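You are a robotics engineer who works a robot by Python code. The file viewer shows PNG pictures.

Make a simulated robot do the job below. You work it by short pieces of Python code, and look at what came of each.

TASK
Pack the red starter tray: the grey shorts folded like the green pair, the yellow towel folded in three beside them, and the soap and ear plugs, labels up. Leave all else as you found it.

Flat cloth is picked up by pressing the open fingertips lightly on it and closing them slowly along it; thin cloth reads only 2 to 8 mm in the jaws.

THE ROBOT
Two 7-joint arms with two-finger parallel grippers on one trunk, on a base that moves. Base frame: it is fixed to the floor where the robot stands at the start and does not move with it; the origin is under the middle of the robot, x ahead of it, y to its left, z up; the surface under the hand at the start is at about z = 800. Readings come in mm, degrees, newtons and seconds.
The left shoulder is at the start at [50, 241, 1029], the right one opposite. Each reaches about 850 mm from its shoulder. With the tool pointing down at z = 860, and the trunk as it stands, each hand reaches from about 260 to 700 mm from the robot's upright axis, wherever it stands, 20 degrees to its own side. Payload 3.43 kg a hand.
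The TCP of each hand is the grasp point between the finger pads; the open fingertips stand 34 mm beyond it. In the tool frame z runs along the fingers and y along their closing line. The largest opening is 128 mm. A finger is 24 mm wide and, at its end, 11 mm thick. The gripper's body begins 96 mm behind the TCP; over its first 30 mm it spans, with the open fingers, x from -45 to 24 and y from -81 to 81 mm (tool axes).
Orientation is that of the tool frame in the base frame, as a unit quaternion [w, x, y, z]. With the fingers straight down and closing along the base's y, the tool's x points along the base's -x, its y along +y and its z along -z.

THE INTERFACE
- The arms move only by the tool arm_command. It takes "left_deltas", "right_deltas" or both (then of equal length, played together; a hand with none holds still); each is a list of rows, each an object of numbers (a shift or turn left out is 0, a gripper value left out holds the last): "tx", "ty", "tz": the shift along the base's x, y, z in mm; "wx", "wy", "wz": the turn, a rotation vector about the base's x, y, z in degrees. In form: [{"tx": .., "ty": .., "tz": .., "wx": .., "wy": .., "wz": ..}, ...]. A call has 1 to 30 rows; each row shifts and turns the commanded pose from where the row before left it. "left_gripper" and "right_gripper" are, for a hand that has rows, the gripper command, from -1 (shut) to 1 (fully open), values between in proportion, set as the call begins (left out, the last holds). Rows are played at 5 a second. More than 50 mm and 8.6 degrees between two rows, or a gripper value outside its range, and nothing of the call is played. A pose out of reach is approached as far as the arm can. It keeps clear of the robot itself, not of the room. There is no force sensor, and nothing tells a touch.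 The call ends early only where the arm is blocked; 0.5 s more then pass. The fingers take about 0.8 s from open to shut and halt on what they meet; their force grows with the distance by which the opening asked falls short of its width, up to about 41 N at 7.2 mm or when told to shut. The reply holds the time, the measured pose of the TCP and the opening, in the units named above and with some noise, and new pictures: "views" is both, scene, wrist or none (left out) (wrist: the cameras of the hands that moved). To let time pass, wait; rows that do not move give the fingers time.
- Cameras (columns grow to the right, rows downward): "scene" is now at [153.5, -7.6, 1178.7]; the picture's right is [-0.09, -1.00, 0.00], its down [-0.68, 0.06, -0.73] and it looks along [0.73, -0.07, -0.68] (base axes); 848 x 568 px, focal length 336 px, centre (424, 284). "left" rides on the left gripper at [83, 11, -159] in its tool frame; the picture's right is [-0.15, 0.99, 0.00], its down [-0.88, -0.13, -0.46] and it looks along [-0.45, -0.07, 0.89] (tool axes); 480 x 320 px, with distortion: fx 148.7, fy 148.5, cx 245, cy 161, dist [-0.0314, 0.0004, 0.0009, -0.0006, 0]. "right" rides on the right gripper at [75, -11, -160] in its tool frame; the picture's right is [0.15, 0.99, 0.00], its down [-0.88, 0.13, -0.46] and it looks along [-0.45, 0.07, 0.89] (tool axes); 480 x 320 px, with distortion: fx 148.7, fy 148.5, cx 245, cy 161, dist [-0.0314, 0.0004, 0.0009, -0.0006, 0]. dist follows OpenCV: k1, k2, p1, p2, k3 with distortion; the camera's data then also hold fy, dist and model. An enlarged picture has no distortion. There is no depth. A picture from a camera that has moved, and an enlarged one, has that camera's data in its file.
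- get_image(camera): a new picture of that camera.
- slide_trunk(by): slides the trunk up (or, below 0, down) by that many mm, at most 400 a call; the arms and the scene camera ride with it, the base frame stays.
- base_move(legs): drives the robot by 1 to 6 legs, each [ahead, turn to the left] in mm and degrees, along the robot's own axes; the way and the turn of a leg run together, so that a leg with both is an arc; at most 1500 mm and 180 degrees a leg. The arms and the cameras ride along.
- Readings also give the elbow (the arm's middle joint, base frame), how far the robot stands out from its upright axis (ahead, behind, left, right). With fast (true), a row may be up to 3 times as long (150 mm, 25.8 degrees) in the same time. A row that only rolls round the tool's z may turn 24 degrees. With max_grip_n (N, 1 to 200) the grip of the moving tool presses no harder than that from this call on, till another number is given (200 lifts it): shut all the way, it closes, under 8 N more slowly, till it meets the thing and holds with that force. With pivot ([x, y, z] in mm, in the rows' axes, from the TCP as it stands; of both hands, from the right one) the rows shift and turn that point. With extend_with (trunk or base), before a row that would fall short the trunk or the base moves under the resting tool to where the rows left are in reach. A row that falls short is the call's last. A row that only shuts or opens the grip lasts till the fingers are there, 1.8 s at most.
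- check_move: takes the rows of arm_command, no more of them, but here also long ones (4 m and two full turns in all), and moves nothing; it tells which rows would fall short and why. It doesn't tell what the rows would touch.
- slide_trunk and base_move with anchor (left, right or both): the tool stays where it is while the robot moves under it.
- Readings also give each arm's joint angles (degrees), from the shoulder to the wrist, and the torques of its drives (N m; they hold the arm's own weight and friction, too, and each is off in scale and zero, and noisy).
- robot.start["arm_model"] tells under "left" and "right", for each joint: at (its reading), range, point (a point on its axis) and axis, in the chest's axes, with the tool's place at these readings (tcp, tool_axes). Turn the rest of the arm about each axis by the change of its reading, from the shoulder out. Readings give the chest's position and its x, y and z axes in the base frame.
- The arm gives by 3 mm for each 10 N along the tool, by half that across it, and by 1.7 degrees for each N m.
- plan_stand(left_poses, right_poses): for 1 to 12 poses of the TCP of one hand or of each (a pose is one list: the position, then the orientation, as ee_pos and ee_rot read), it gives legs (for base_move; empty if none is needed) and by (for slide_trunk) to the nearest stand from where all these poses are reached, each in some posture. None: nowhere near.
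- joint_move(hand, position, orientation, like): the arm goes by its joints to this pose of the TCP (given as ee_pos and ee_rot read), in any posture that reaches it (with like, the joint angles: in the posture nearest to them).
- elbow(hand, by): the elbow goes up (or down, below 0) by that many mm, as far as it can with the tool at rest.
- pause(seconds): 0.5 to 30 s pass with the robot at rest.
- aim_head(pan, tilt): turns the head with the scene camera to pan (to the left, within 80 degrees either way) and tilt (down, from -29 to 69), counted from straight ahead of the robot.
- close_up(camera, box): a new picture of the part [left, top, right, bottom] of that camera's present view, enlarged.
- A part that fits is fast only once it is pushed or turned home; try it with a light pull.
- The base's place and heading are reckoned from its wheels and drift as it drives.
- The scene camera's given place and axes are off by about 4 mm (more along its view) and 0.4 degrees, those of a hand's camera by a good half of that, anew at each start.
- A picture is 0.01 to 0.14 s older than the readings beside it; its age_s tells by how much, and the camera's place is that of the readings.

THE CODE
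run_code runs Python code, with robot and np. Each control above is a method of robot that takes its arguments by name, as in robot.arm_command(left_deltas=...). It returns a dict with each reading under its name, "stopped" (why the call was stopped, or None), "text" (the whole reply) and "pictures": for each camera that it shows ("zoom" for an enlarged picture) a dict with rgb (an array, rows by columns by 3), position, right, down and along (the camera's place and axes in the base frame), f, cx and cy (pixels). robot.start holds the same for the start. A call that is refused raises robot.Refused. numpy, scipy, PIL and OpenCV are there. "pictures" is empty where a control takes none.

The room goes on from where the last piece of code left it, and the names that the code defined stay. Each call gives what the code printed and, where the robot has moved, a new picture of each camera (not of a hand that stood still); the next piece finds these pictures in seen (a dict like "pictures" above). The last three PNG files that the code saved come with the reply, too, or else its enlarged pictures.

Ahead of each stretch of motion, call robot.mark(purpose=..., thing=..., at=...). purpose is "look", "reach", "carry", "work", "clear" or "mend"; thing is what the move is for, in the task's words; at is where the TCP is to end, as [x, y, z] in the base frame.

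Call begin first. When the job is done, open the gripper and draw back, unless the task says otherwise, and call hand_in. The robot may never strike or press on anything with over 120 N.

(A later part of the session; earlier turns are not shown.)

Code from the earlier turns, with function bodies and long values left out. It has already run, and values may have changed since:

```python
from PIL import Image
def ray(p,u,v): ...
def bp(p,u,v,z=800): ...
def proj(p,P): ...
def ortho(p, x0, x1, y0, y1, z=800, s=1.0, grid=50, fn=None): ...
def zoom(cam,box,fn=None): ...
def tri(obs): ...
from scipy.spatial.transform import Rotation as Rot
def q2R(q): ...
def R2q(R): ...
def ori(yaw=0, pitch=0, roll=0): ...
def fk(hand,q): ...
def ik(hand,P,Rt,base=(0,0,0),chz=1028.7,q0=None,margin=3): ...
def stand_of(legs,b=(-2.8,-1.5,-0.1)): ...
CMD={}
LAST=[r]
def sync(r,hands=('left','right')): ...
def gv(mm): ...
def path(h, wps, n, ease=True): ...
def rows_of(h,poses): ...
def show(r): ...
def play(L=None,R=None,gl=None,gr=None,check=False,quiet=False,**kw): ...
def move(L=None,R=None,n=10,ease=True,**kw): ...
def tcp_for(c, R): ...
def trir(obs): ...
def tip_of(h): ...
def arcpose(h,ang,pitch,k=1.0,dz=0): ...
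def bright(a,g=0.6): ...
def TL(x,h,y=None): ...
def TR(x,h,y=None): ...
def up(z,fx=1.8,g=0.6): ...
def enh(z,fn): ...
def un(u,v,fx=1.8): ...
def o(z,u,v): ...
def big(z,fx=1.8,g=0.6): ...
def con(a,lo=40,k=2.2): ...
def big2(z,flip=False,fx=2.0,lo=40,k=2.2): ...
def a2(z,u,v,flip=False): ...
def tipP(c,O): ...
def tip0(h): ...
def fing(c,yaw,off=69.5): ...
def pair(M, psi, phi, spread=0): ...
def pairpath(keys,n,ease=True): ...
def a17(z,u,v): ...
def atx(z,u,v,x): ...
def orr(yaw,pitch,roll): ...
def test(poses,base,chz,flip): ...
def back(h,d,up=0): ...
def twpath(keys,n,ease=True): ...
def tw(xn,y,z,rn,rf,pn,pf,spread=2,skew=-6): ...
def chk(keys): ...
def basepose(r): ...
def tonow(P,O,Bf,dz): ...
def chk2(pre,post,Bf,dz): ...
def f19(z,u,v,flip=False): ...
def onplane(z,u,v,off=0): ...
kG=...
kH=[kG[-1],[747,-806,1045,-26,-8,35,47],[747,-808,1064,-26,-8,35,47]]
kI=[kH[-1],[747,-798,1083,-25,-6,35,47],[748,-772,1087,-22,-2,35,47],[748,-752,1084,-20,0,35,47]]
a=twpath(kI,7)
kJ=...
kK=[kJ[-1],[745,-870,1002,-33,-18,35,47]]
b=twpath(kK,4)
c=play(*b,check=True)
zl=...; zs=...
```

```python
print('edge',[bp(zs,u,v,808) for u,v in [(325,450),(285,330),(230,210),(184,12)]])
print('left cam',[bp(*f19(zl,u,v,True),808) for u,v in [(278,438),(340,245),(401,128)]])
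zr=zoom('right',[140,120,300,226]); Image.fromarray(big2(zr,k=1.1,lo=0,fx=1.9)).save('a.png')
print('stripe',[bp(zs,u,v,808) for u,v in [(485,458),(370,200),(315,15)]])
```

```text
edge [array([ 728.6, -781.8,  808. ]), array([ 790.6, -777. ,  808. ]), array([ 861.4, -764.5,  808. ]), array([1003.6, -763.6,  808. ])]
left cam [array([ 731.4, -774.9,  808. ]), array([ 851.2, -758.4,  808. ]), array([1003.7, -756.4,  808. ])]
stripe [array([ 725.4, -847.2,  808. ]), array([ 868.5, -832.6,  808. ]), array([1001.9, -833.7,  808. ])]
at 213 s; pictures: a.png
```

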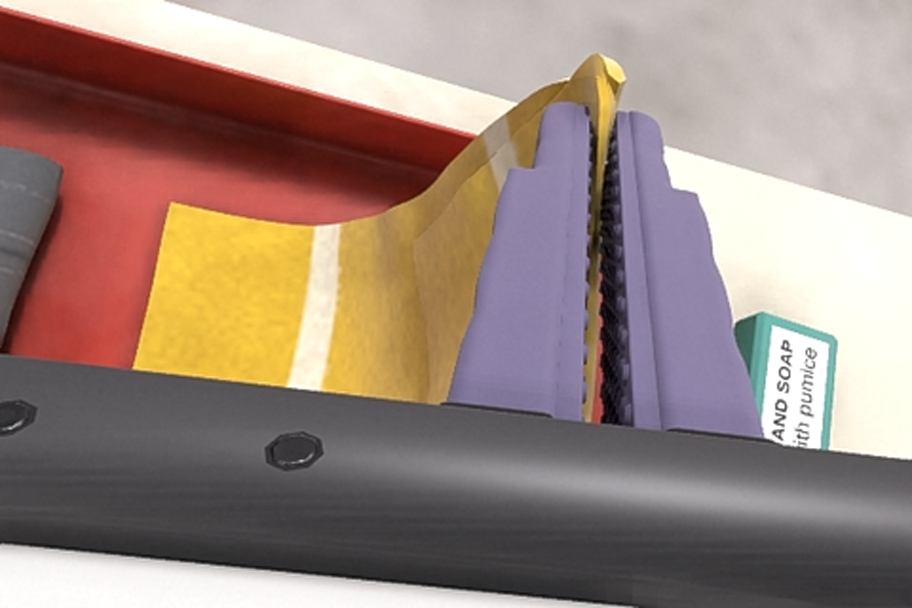

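```python
robot.mark(purpose='work',thing='yellow towel',at=[955,-785,858])
def K(xn,y,z,rn,rf,sk): return [xn,y,z,rn,rf,35,47,2,sk]
kL=[K(745,-870,1002,-33,-18,-6),K(745,-888,980,-37,-21,-2),K(745,-897,962,-39,-23,2),K(745,-886,944,-38,-23,4),K(746,-868,920,-37,-23,4),K(747,-830,884,-35,-24,4)]
b=twpath(kL,12)
fin=twpath([kL[-1],K(748,-795,826,-35,-27,4)],4)
c=play(b[0]+fin[0],b[1]+fin[1],check=True)
if 'every row' in c['text']:
    r=play(*b,views='both')
    zl=zoom('left',[170,40,370,190]); Image.fromarray(big2(zl,True,k=1.1,lo=0,fx=1.9)).save('b.png')
    zs=zoom('scene',[470,240,660,380],'a.png')
```

```text
every row is in reach
left_deltas max step 20.44523190998068 1.6485037765601043
right_deltas max step 20.868184578041888 1.6581582199238294
left [ 738.  -810.5  912.5] err [ 0.7 -0.2 -0.1] rot err 0.2 gap 4.8 q [  74.   -5. -100.   74. -148.   50.  -62.] tq [12.02, -2.5, 8.21, 3.69]
right [ 955.5 -813.7  914. ] err [ 0.2 -0.4  0.7] rot err 0.4 gap 4.7 q [  74.   13.  -93.   49. -150.   53.   50.] tq [18.52, -0.88, 3.7, 0.17]
t 216.0 base [209.9, -576.0, -4.3] chest [208.9, -575.6, 1228.6] stopped None
at 216 s; pictures: scene, right, left, b.png, a.png
```

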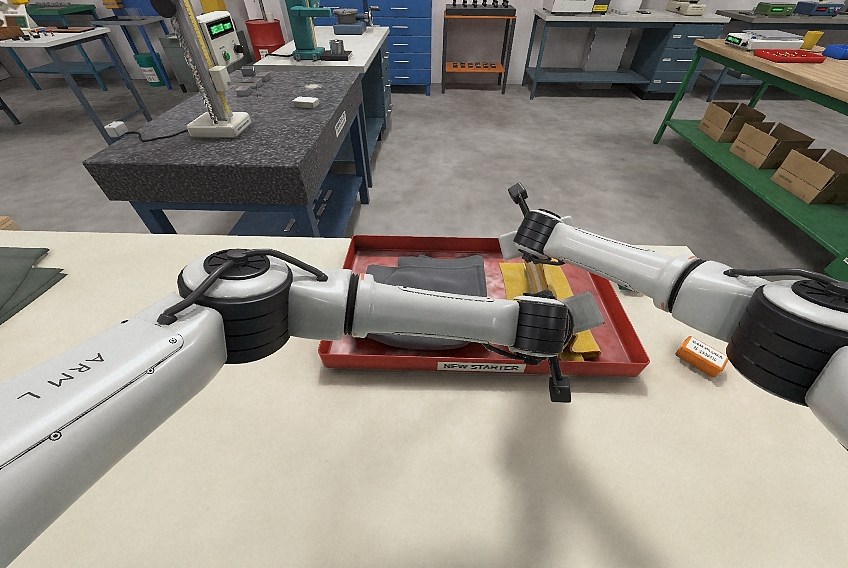

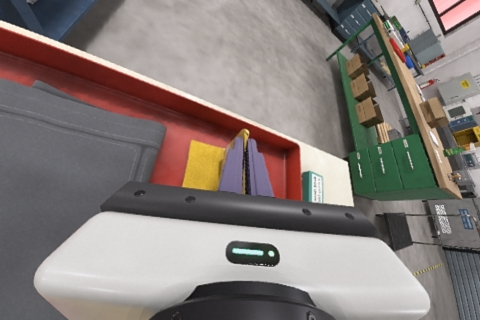

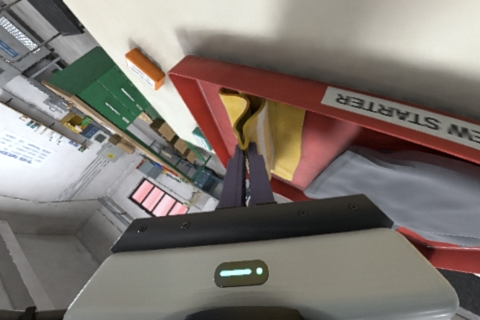

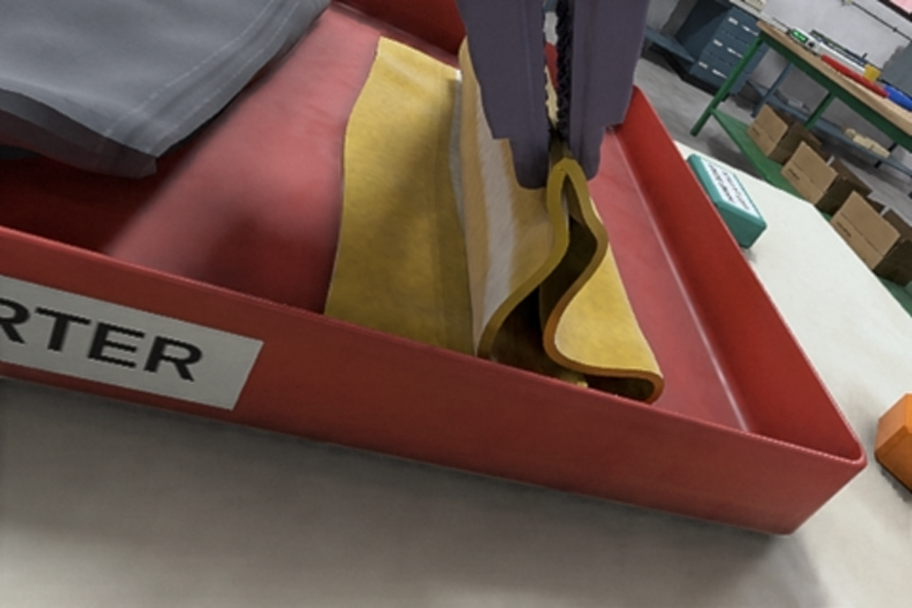

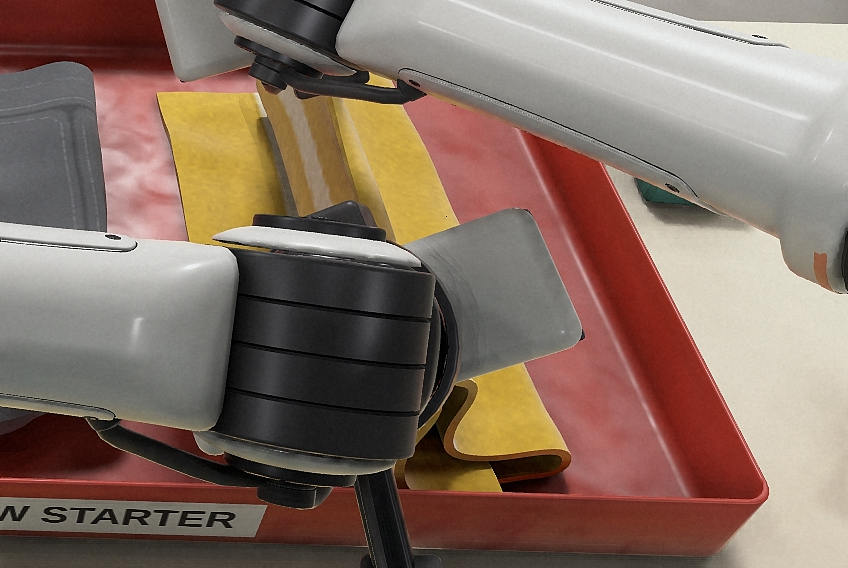

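```python
kM=[kL[-1],K(748,-806,862,-35,-26,4),K(749,-790,828,-35,-27,4)]
b=twpath(kM,7); c=play(*b,check=True)
if 'every row' in c['text']:
    r=play(*b,views='both')
    zl=zoom('left',[170,60,370,200]); Image.fromarray(big2(zl,True,k=1.1,lo=0,fx=1.9)).save('b.png')
    zr=zoom('right',[170,100,330,206]); Image.fromarray(big2(zr,k=1.1,lo=0,fx=1.9)).save('c.png')
    zs=zoom('scene',[470,240,660,380],'a.png')
```

```text
every row is in reach
left_deltas max step 12.271555863047524 6.7586786981099735e-15
right_deltas max step 12.505593750847904 0.6752972120473659
left [ 740.2 -770.9  856.7] err [ 0.9 -0.6  0.1] rot err 0.2 gap 4.8 q [  69.    0. -103.   76. -156.   46.  -59.] tq [11.73, -1.65, 8.1, 3.91]
right [ 957.  -772.4  857.6] err [-0.3 -0.6  1. ] rot err 0.5 gap 4.7 q [  71.   -2. -105.   28. -146.   45.   54.] tq [17.74, -1.17, 1.09, -0.83]
t 218.0 base [209.9, -576.0, -4.3] chest [208.8, -575.7, 1227.9] stopped None
at 218 s; pictures: scene, right, left, b.png, c.png, a.png
```

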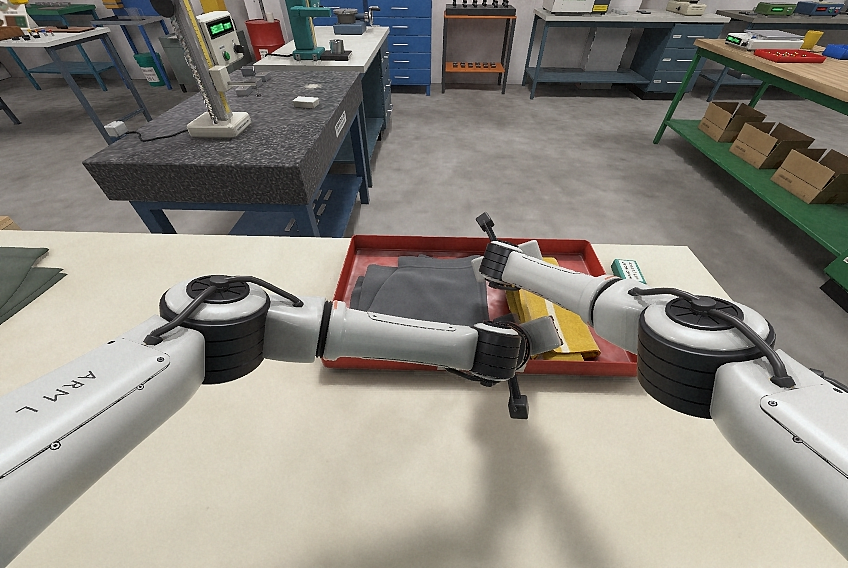

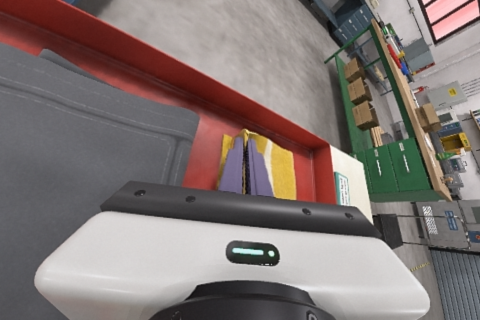

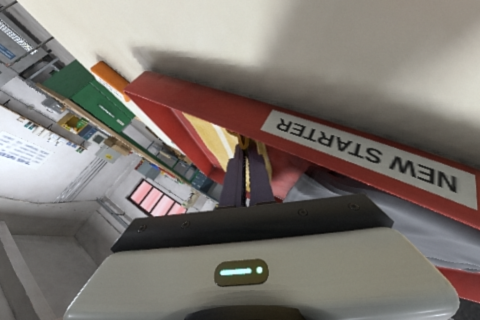

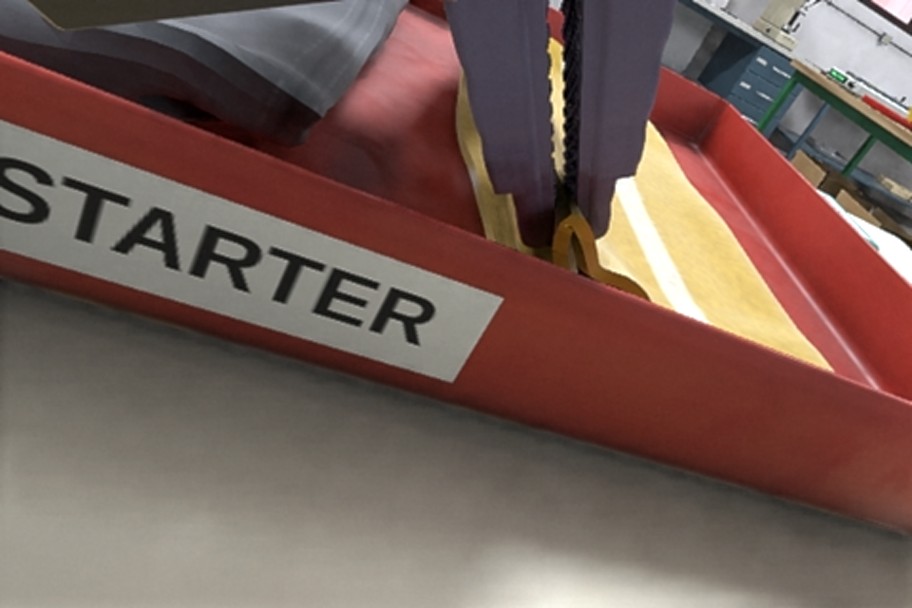

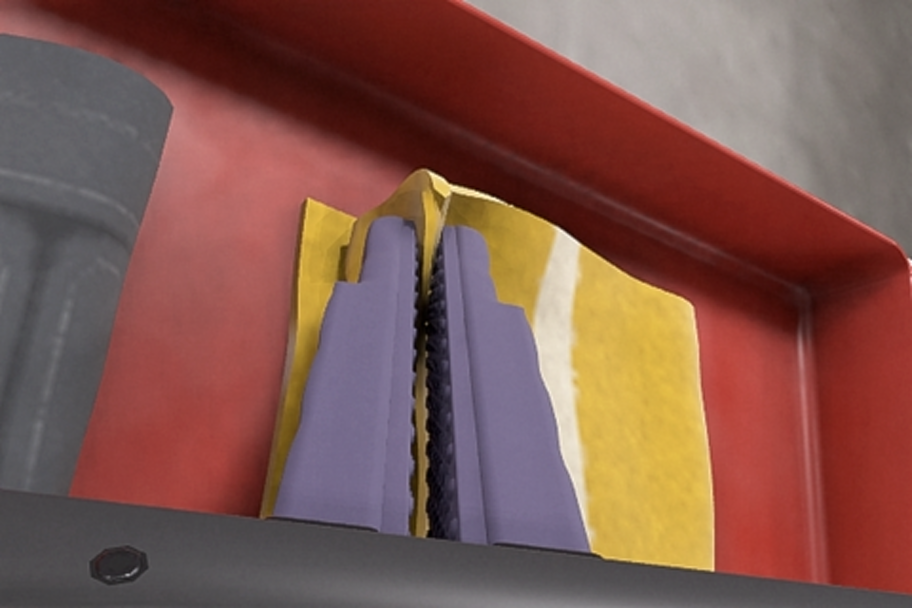

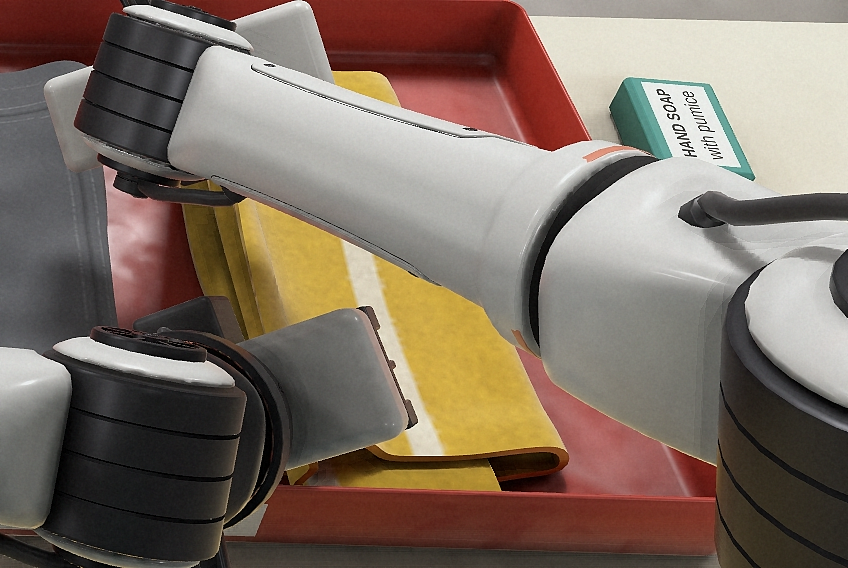

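```python
kN=[kM[-1],K(748,-780,822,-37,-30,2)]
b=twpath(kN,3)
kO=[kN[-1],K(747,-778,823,-37,-30,2),K(744,-760,823,-37,-30,2),K(741,-745,828,-36,-29,2),K(735,-738,850,-32,-24,0),K(725,-738,885,-25,-14,-6)]
d=twpath(kO,9); d=([b[0][-1]]*2+d[0],[b[1][-1]]*2+d[1])
c=play(b[0]+d[0],b[1]+d[1],check=True)
```

```text
every row is in reach
left_deltas max step 15.3091371029438 2.465006118083874
right_deltas max step 14.998874012158106 3.257139092107295
at 218 s; pictures: scene
```

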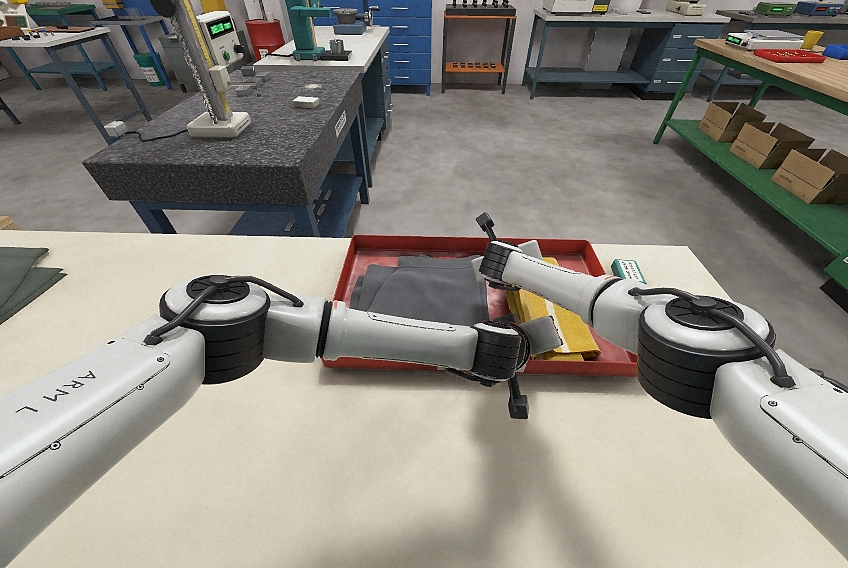

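```python
r=play(*b,quiet=True)
robot.mark(purpose='clear',thing='yellow towel',at=[935,-790,930])
kO=[kN[-1],K(747,-778,823,-37,-30,2),K(744,-762,823,-37,-30,2),K(742,-749,829,-36,-29,2),K(738,-748,852,-30,-22,0),K(740,-770,885,-18,-10,-4),K(745,-800,900,-8,-2,-6)]
d=twpath(kO,12); d=([b[0][-1]]*2+d[0],[b[1][-1]]*2+d[1])
c=play(*d,check=True)
if 'every row' in c['text']:
    r=play(*d,gl=20,gr=20,views='both')
    zl=zoom('left',[130,20,370,200]); Image.fromarray(big2(zl,True,k=1.1,lo=0,fx=1.9)).save('b.png')
    zr=zoom('right',[150,100,350,233]); Image.fromarray(big2(zr,k=1.1,lo=0,fx=1.9)).save('c.png')
    zs=zoom('scene',[470,240,660,380],'a.png')
```

```text
left hand would fall short: row 14 (row 14: the arm would meet the robot's body; short by 3.0 mm and 1.0 degrees; no clear posture reaches the last pose from here; with extend_with the robot looks for a place from which the rows are in reach)
left_deltas max step 16.86760183640665 4.22609106073302
right_deltas max step 17.512703826238074 4.4010279171026445
at 219 s; pictures: scene, right, left
```

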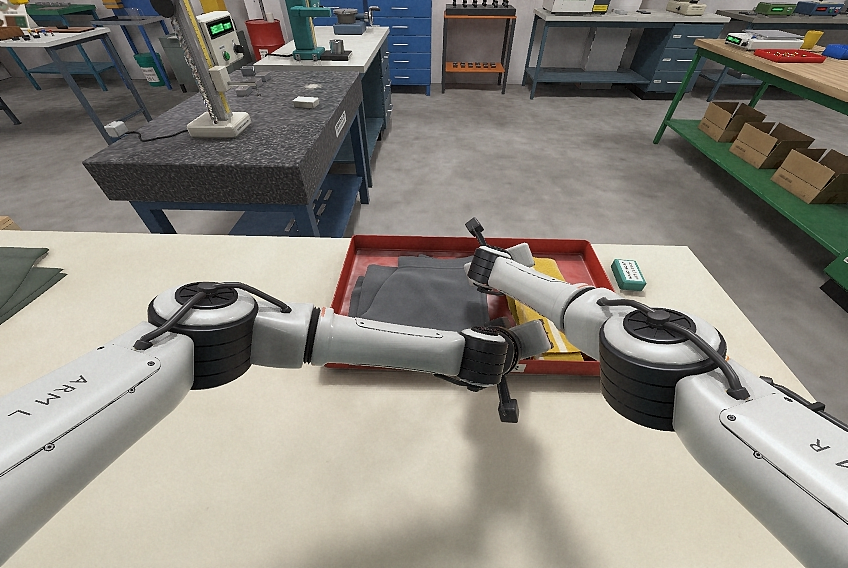

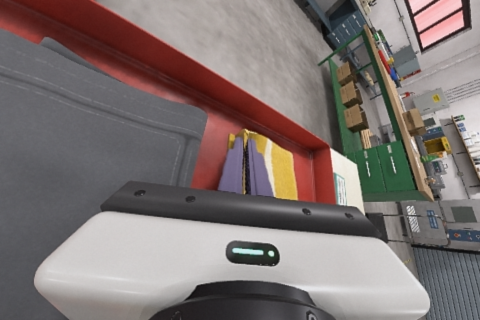

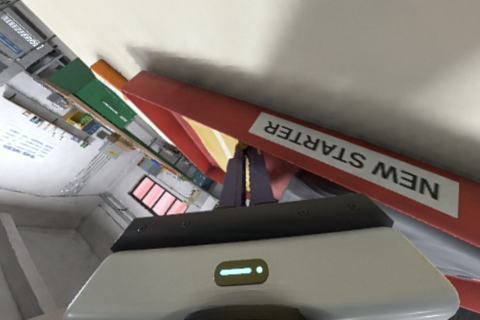

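```python
kO=[kN[-1],K(747,-778,823,-37,-30,2),K(744,-762,823,-37,-30,2),K(742,-749,829,-36,-29,2),K(738,-748,852,-32,-22,0),K(740,-765,885,-27,-12,-4),K(745,-785,900,-25,-5,-6)]
d=twpath(kO,11); d=([CMD['left']]*2+d[0],[CMD['right']]*2+d[1])
c=play(*d,check=True)
if 'every row' in c['text']:
    r=play(*d,gl=20,gr=20,views='both')
    zl=zoom('left',[130,20,370,200]); Image.fromarray(big2(zl,True,k=1.1,lo=0,fx=1.9)).save('b.png')
    zr=zoom('right',[150,100,350,233]); Image.fromarray(big2(zr,k=1.1,lo=0,fx=1.9)).save('c.png')
    zs=zoom('scene',[470,240,660,380],'a.png')
```

```text
every row is in reach
left_deltas max step 15.67488488595684 2.560701859528575
right_deltas max step 16.686660260060407 4.616586522700311
left [ 734.9 -771.3  931.3] err [-0.4 -0.7 -0.3] rot err 0.3 gap 19.8 q [  80.   -3. -101.   80. -139.   60.  -69.] tq [12.46, -1.1, 8.53, 2.15]
right [ 953.5 -788.7  932.9] err [ 0.2 -0.2  1. ] rot err 0.3 gap 19.8 q [  81.   18. -101.   56. -133.   42.   58.] tq [17.54, -0.16, 4.87, -0.19]
t 223.1 base [209.9, -576.0, -4.3] chest [208.8, -575.6, 1227.9] stopped None
at 223 s; pictures: scene, right, left, b.png, c.png, a.png
```

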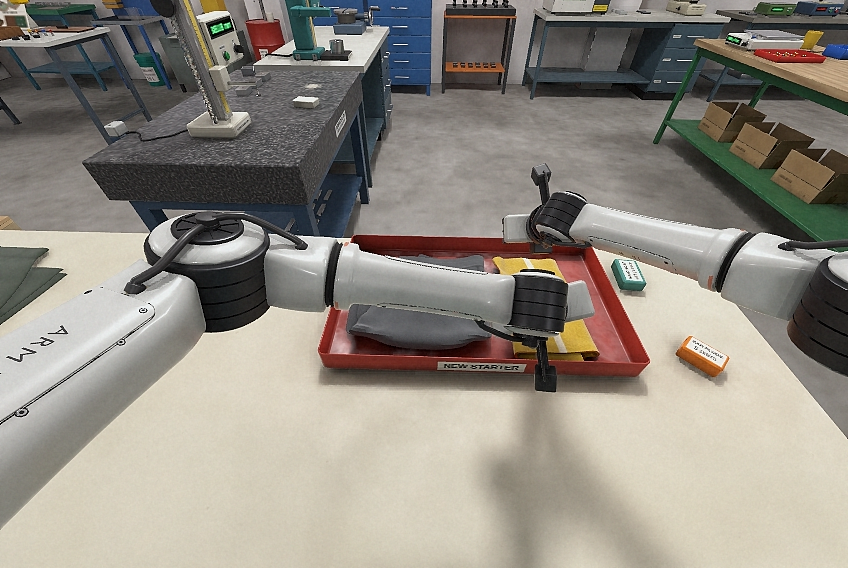

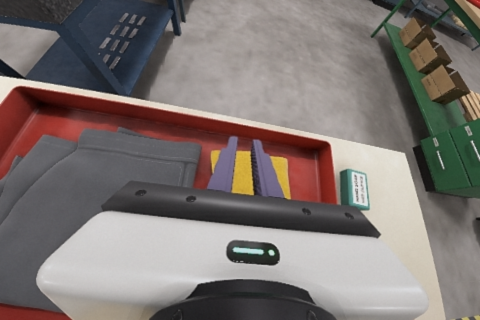

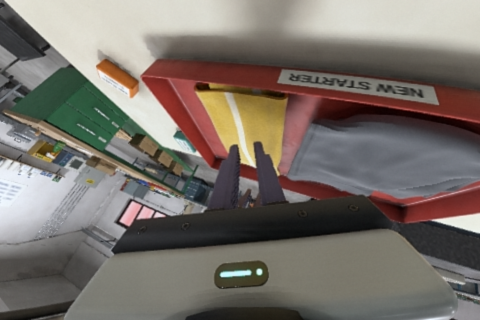

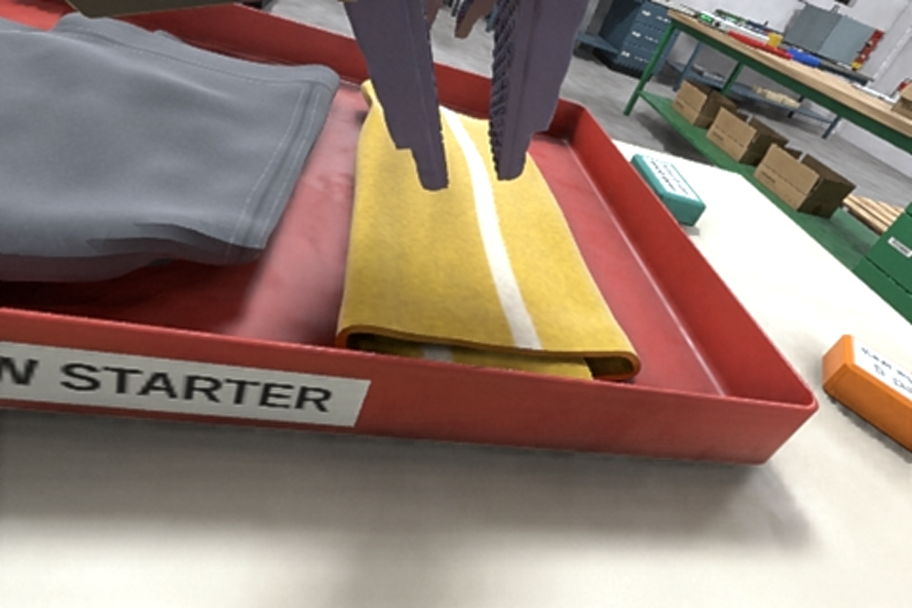

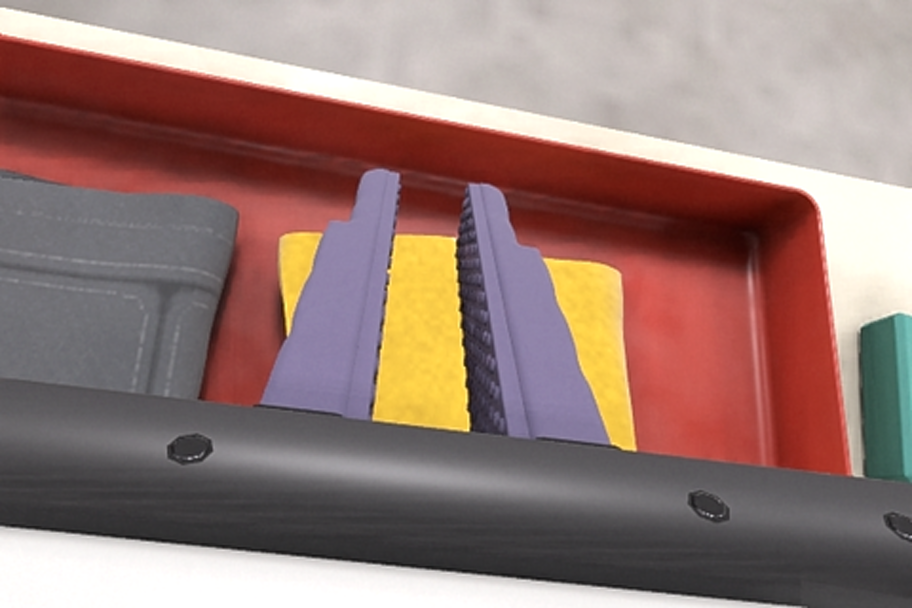

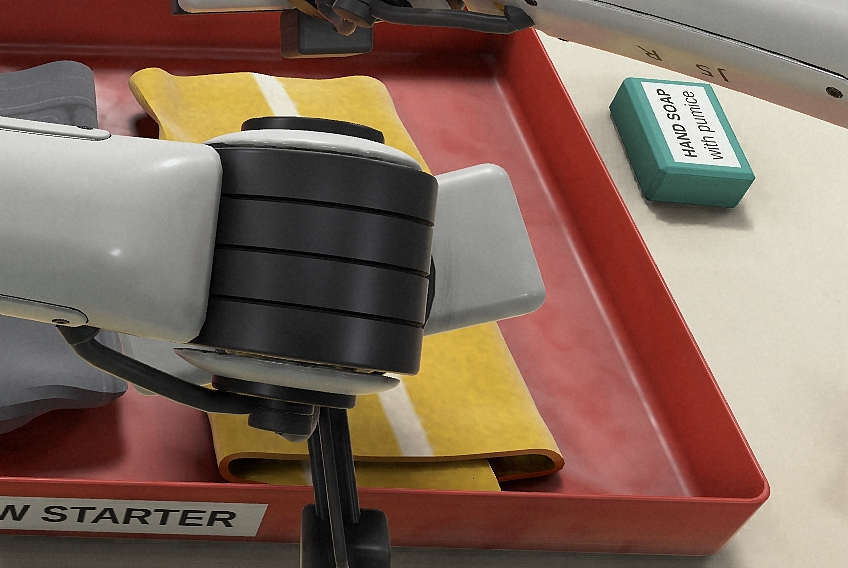

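```python
robot.mark(purpose='reach',thing='soap',at=[940,-1058,830])
a=(path('left',[([700,-680,1010],ori(-2,33,-15)),([620,-380,1110],ori(-3,30))],15),path('right',[([915,-860,1000],ori(177,48)),([860,-1040,1050],ori(174,52))],15))
c=play(*a,check=True)
if 'every row' in c['text']:
    r=play(*a,gl=70,gr=80,views='both'); P16=r['pictures']
    zs=zoom('scene',[310,215,750,400],'a.png')
    ortho(zs,650,1100,-1180,-350,z=822,s=1.4,fn='b.png')
    r=robot.slide_trunk(by=-97); sync(r); show(r); LAST[0]=r
```

```text
every row is in reach
left_deltas max step 37.16149962604761 2.578995733926188
right_deltas max step 24.485191499086458 1.3298191785793259
left [ 618.6 -380.6 1109.9] err [-1.4 -0.6 -0.1] rot err 0.2 gap 69.8 q [ 109.   62.  -88.  141. -100.   91. -101.] tq [7.19, -1.52, 6.52, -1.12]
right [  859.3 -1039.4  1050.8] err [-0.7  0.6  0.8] rot err 0.2 gap 80.2 q [  90.   63.  -96.   82. -110.   35.   33.] tq [13.67, 0.03, 6.93, 0.1]
t 227.2 base [209.9, -576.0, -4.3] chest [208.8, -575.6, 1229.6] stopped None
left [ 619.5 -380.4 1013.3] err [0. 0. 0.] rot err 0.0 gap 69.8 q [ 110.   62.  -90.  140.  -99.   91. -101.] tq [7.14, -1.29, 6.51, -0.76]
right [  859.9 -1039.5   954.2] err [0. 0. 0.] rot err 0.0 gap 80.2 q [  92.   62.  -98.   82. -109.   35.   33.] tq [12.97, -0.89, 6.5, -0.38]
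t 228.9 base [209.9, -576.0, -4.3] chest [208.9, -575.6, 1131.1] stopped None
at 229 s; pictures: scene, right, left, a.png, b.png
```

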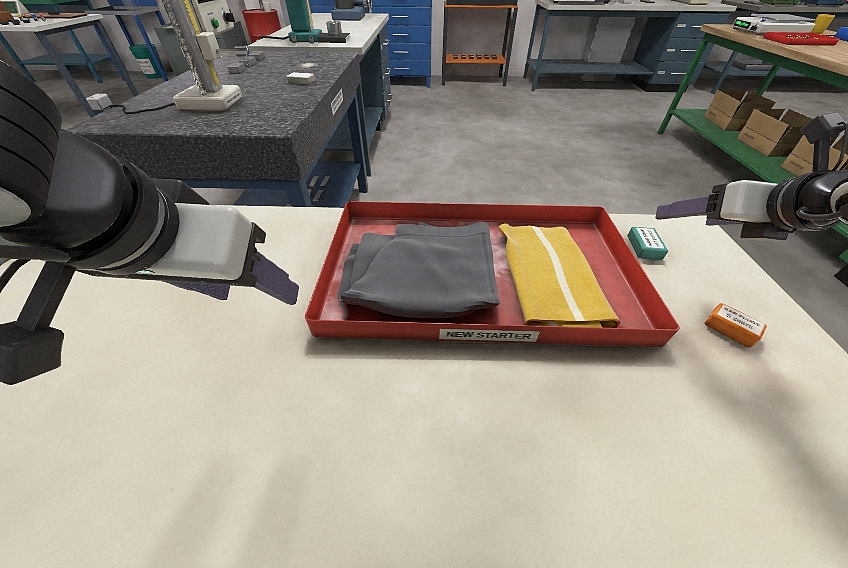

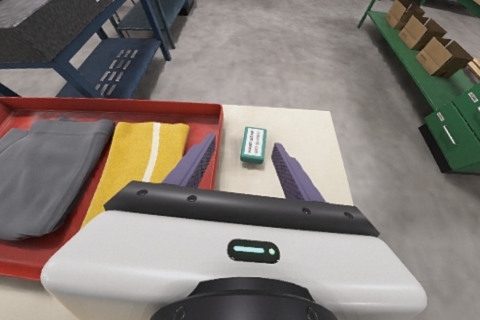

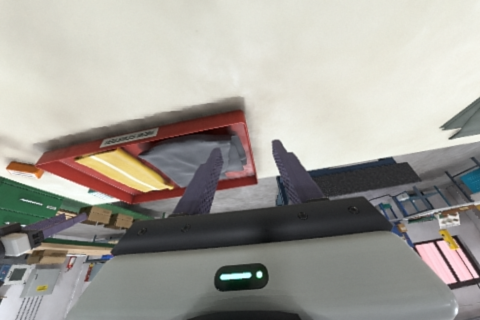

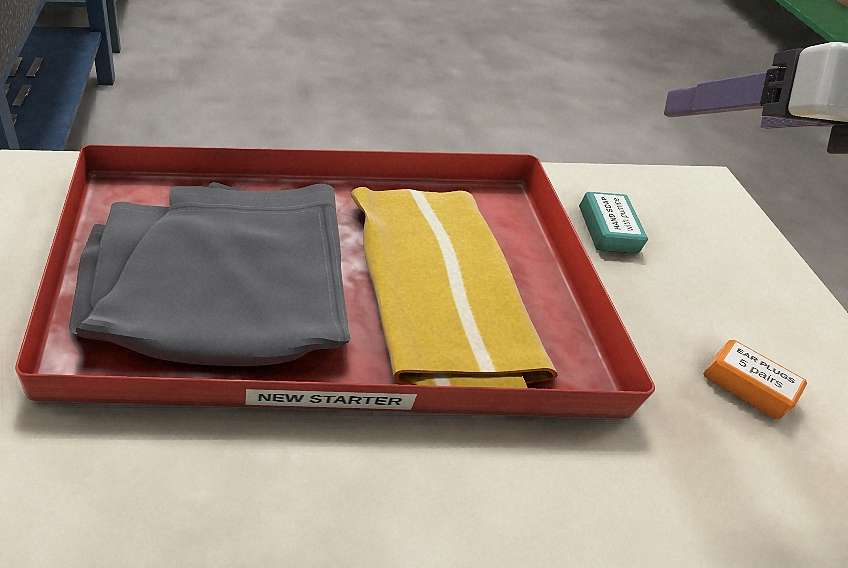

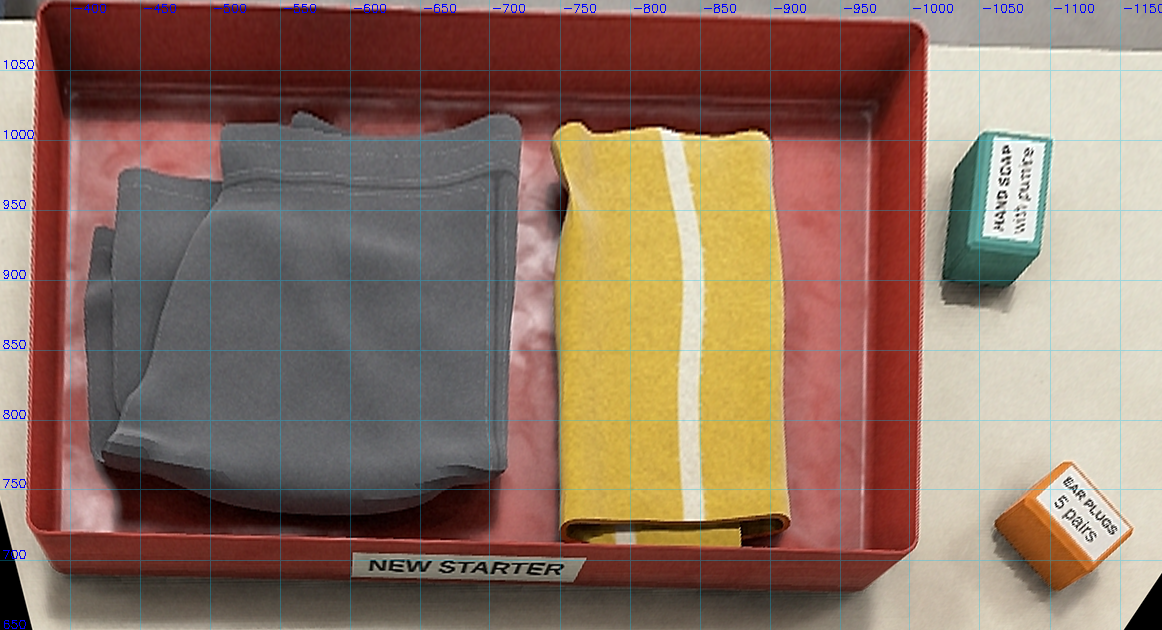

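```python
ZS1=zoom('scene',[600,205,700,272],'a.png')
ZE1=zoom('scene',[690,290,785,354],'c.png')
ZR1=zoom('right',[170,100,290,180]); Image.fromarray(big2(ZR1,k=1.0,lo=0,fx=1.9)).save('b.png')
```

```text
at 229 s; pictures: a.png, c.png, b.png
```

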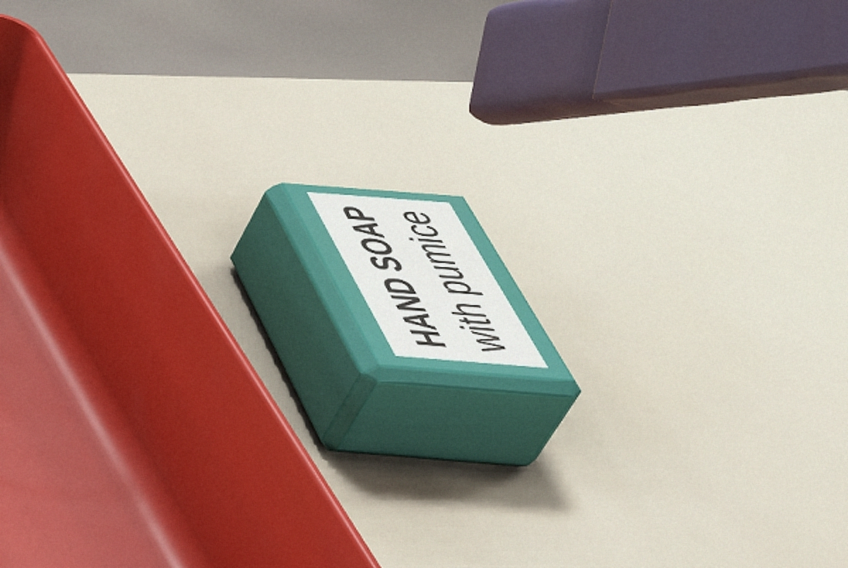

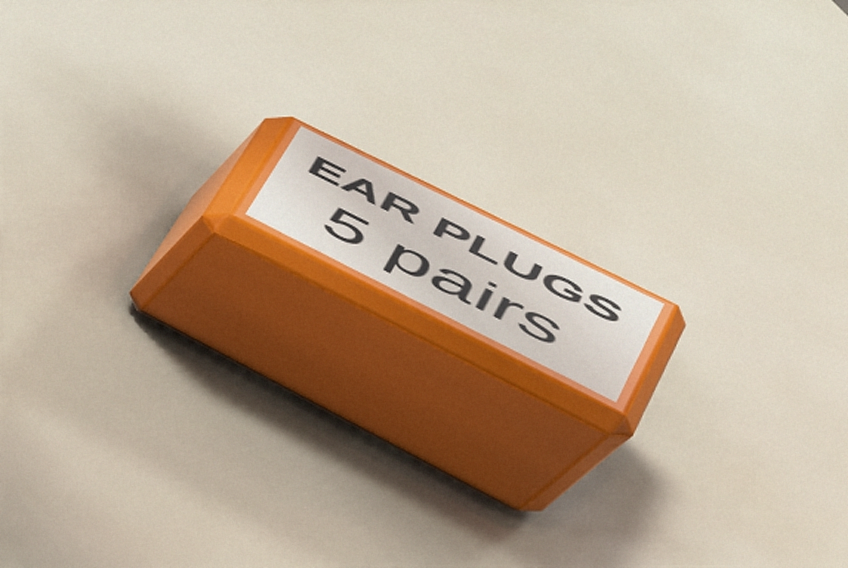

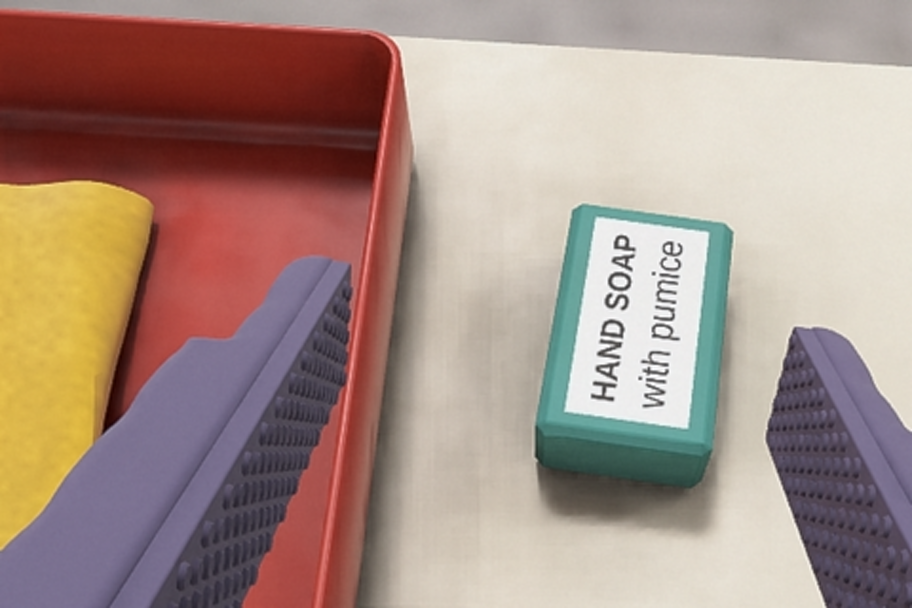

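```python
for a_,b_ in (((307,192),(596,217)),((447,202),(710,231)),((549,369),(688,430)),((396,356),(564,412))):
    print('soap label',trir([(ZS1,)+a_,f19(ZR1,*b_)]))
for z in (826,830):
    L_=np.array([bp(*f19(ZR1,u,v),z) for u,v in [(596,217),(710,231),(688,430),(564,412)]]); ax=(L_[0]+L_[1]-L_[2]-L_[3])/2
    print(z,'centre',L_.mean(0),'yaw',np.degrees(np.arctan2(ax[1],ax[0])),'len',np.linalg.norm(ax))
print('soap sides',[bp(*f19(ZR1,u,v),824) for u,v in [(573,212),(733,232),(712,448),(536,425)]],'bottom',[bp(*f19(ZR1,u,v),801) for u,v in [(545,468),(695,488)]])
print('wall top',[bp(*f19(ZR1,u,v),850) for u,v in [(393,70),(350,330),(322,600)]],'far',bp(*f19(ZR1,200,20),850))
print('towel',[bp(*f19(ZR1,u,v),815) for u,v in [(154,205),(105,420)]])
for z in (826,830,834):
    L_=np.array([bp(ZE1,u,v,z) for u,v in [(301,126),(665,304),(617,402),(246,214)]]); ax=(L_[1]+L_[2]-L_[0]-L_[3])/2
    print(z,'plugs centre',L_.mean(0),'yaw',np.degrees(np.arctan2(ax[1],ax[0])),'len',np.linalg.norm(ax),np.linalg.norm(L_[0]-L_[3]),'top edge',bp(ZE1,218,231,z-4),bp(ZE1,610,437,z-4))
print('plugs bottom',bp(ZE1,142,308,803),bp(ZE1,524,508,803))
```

```text
soap label (array([  989.4, -1048.2,   835.5]), [[-5.9, -9.6], [2.1, 4.7]])
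soap label (array([  986.1, -1083.3,   835.1]), [[-7.4, -10.0], [2.5, 5.0]])
soap label (array([  918.2, -1076.2,   833.8]), [[-12.3, -11.2], [3.9, 6.0]])
soap label (array([  922.4, -1040.9,   834.1]), [[-9.8, -10.9], [3.3, 5.6]])
826 centre [  962.9 -1061.3   826. ] yaw -6.654642752255791 len 70.88196085186503
830 centre [  960.4 -1060.9   830. ] yaw -6.654642752255791 len 69.89851359759015
soap sides [array([ 1003., -1040.,   824.]), array([  997.8, -1091.2,   824. ]), array([  921. , -1082.4,   824. ]), array([  926.3, -1031.1,   824. ])] bottom [array([  923.1, -1034.1,   801. ]), array([  918.3, -1080.5,   801. ])]
wall top [array([1034.3, -982.5,  850. ]), array([ 940.2, -979.4,  850. ]), array([ 863. , -980.9,  850. ])] far [1051.5 -920.2  850. ]
towel [array([1005.8, -903.4,  815. ]), array([ 927.1, -903.2,  815. ])]
826 plugs centre [  731.9 -1121.5   826. ] yaw -137.25490418284332 len 61.15634613767097 34.28728777554266 top edge [  741.7 -1084.5   822. ] [  692.8 -1127.7   822. ]
830 plugs centre [  728.7 -1116.7   830. ] yaw -137.2549041828435 len 60.61489995672636 33.98372613078334 top edge [  738.3 -1080.1   826. ] [  689.9 -1122.9   826. ]
834 plugs centre [  725.4 -1111.9   834. ] yaw -137.25490418284335 len 60.07345377578206 33.680164486024175 top edge [  735.  -1075.6   830. ] [  687.  -1118.1   830. ]
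plugs bottom [  737.3 -1078.3   803. ] [  690.  -1122.9   803. ]
at 229 s; pictures: none, as the robot has not moved
```

```python
def oz(h,p): return Rot.from_euler('z',h,degrees=True)*ori(180,p)
def chkR(poses): return robot.check_move(right_deltas=rows_of('right',poses))['text'][:300]
for p in (55,52,48,45):
    O1=oz(-6.6,p); O2=oz(-1.2,p)
    g=tcp_for([965,-1061.5,809],O1); pl=tcp_for([968,-931,812],O2)
    print(p,g,chkR([(g+[-15,0,40],O1),(g,O1),(g+[0,0,75],O1),(pl+[0,0,75],O2),(pl,O2)]))
for p in (0,10,20,30):
    O1=oz(42.7,p); O2=oz(-1.2,p)
    g=tcp_for([727,-1113,809],O1); pl=tcp_for([800,-934,812],O2)
    print('plugs',p,chkR([(g+[0,0,90],O1),(g,O1),(g+[0,0,75],O1),(pl+[0,0,75],O2),(pl,O2)]))
```

```text
55 [  944.2 -1059.1   838.3] every row is in reach
52 [  945.7 -1059.3   839.4] every row is in reach
48 [  947.9 -1059.5   840.7] every row is in reach
45 [  949.5 -1059.7   841.5] every row is in reach
plugs 0 every row is in reach
plugs 10 every row is in reach
plugs 20 every row is in reach
plugs 30 every row is in reach
at 229 s; pictures: scene
```

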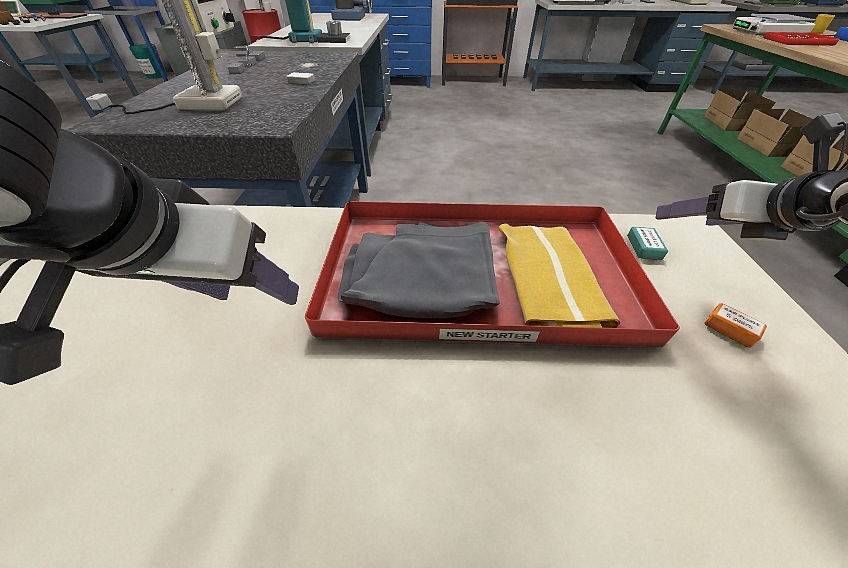

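```python
O1=oz(-6.6,49); O2=oz(-1.2,49)
g=tcp_for([963,-1061.3,809],O1)
r=move(R=[(g+[-25,3,70],O1),(g+[-8,1,32],O1)],n=7,gr=70,views='wrist')
ZR=zoom('right',[190,100,310,180]); Image.fromarray(big2(ZR,k=1.0,lo=0,fx=1.9)).save('b.png')
```

```text
left [ 619.3 -380.6 1012.9] err [-0.2 -0.2 -0.4] rot err 0.0 gap 69.8 q [ 110.   62.  -90.  140. -100.   90. -101.] tq [7.1, -0.97, 6.78, -0.95]
right [  936.8 -1059.    871.4] err [-0.5 -0.7 -1. ] rot err 0.3 gap 70.2 q [  82.   42.  -97.   49. -101.   29.   19.] tq [16.3, 0.79, 4.68, -0.7]
t 230.8 base [209.9, -576.0, -4.3] chest [208.8, -575.6, 1131.0] stopped None
at 231 s; pictures: scene, right, b.png
```

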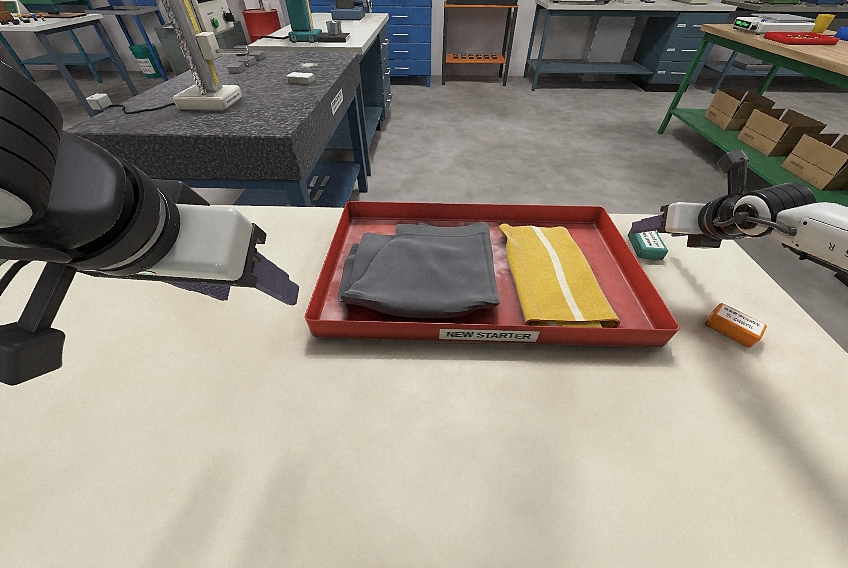

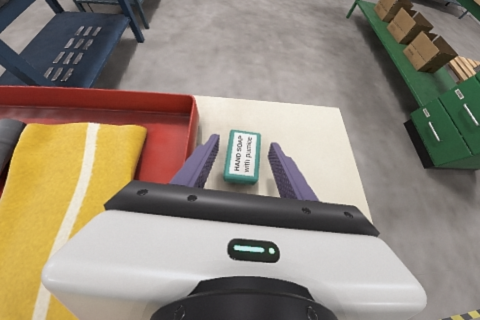

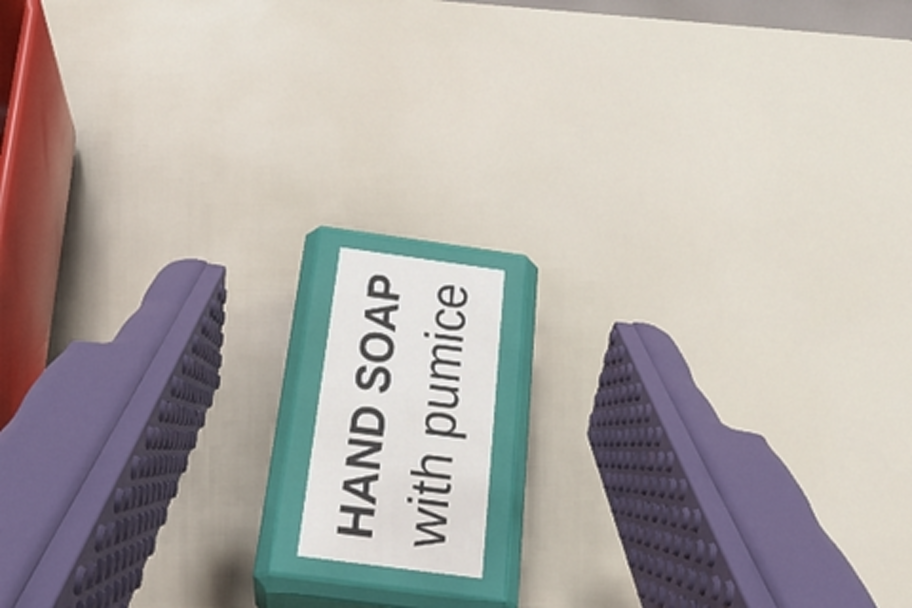

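```python
print([trir([f19(ZR,*a_),f19(ZR1,*b_)])[0] for a_,b_ in (((340,247),(596,217)),((504,269),(710,231)),((482,578),(688,430)),((298,556),(564,412)))])
r=move(R=[(g,O1)],n=4,quiet=True)
r=play(R=[CMD['right']],gr=0,max_grip_n=20)
if 44<r['right_finger_gap']<56:
    robot.mark(purpose='carry',thing='soap',at=[950,-932,843])
    pl=tcp_for([966,-932,812],O2)
    r=move(R=[(g+[-3,2,45],O1),(g+[-5,35,72],oz(-5,49)),(pl+[-3,-10,66],O2),(pl+[0,0,42],O2)],n=12,views='both')
    ZR=zoom('right',[180,90,320,183]); Image.fromarray(big2(ZR,k=1.0,lo=0,fx=1.9)).save('b.png')
    zs=zoom('scene',[530,190,680,290],'a.png')
```

```text
[array([  997.1, -1047.3,   829.7]), array([  993.1, -1082.7,   830.2]), array([  924.9, -1075.2,   827.5]), array([  928.6, -1039.4,   828.5])]
left [ 619.4 -380.5 1012.8] err [-0.1 -0.1 -0.5] rot err 0.0 gap 69.8 q [ 110.   62.  -90.  140. -100.   90. -101.] tq [7.47, -1.25, 6.78, -0.79]
right [  944.5 -1059.3   839.2] err [-0.8 -0.  -1.2] rot err 0.2 gap 51.5 q [ 77.  38. -94.  40. -96.  26.  12.] tq [16.66, 0.96, 3.79, -0.5]
t 233.6 base [209.9, -576.0, -4.3] chest [208.8, -575.6, 1131.0] stopped None
left [ 619.5 -380.6 1012.8] err [ 0.  -0.2 -0.5] rot err 0.0 gap 69.8 q [ 110.   62.  -90.  140. -100.   90. -101.] tq [7.56, -1.08, 6.77, -0.9]
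right [ 948.4 -932.   884.1] err [ 0.2 -0.4 -1.3] rot err 0.2 gap 51.5 q [  85.   36. -100.   60. -116.   33.   39.] tq [17.55, -0.53, 6.12, -0.73]
t 236.4 base [209.9, -576.1, -4.3] chest [209.0, -575.7, 1131.0] stopped None
at 236 s; pictures: scene, right, b.png, a.png
```

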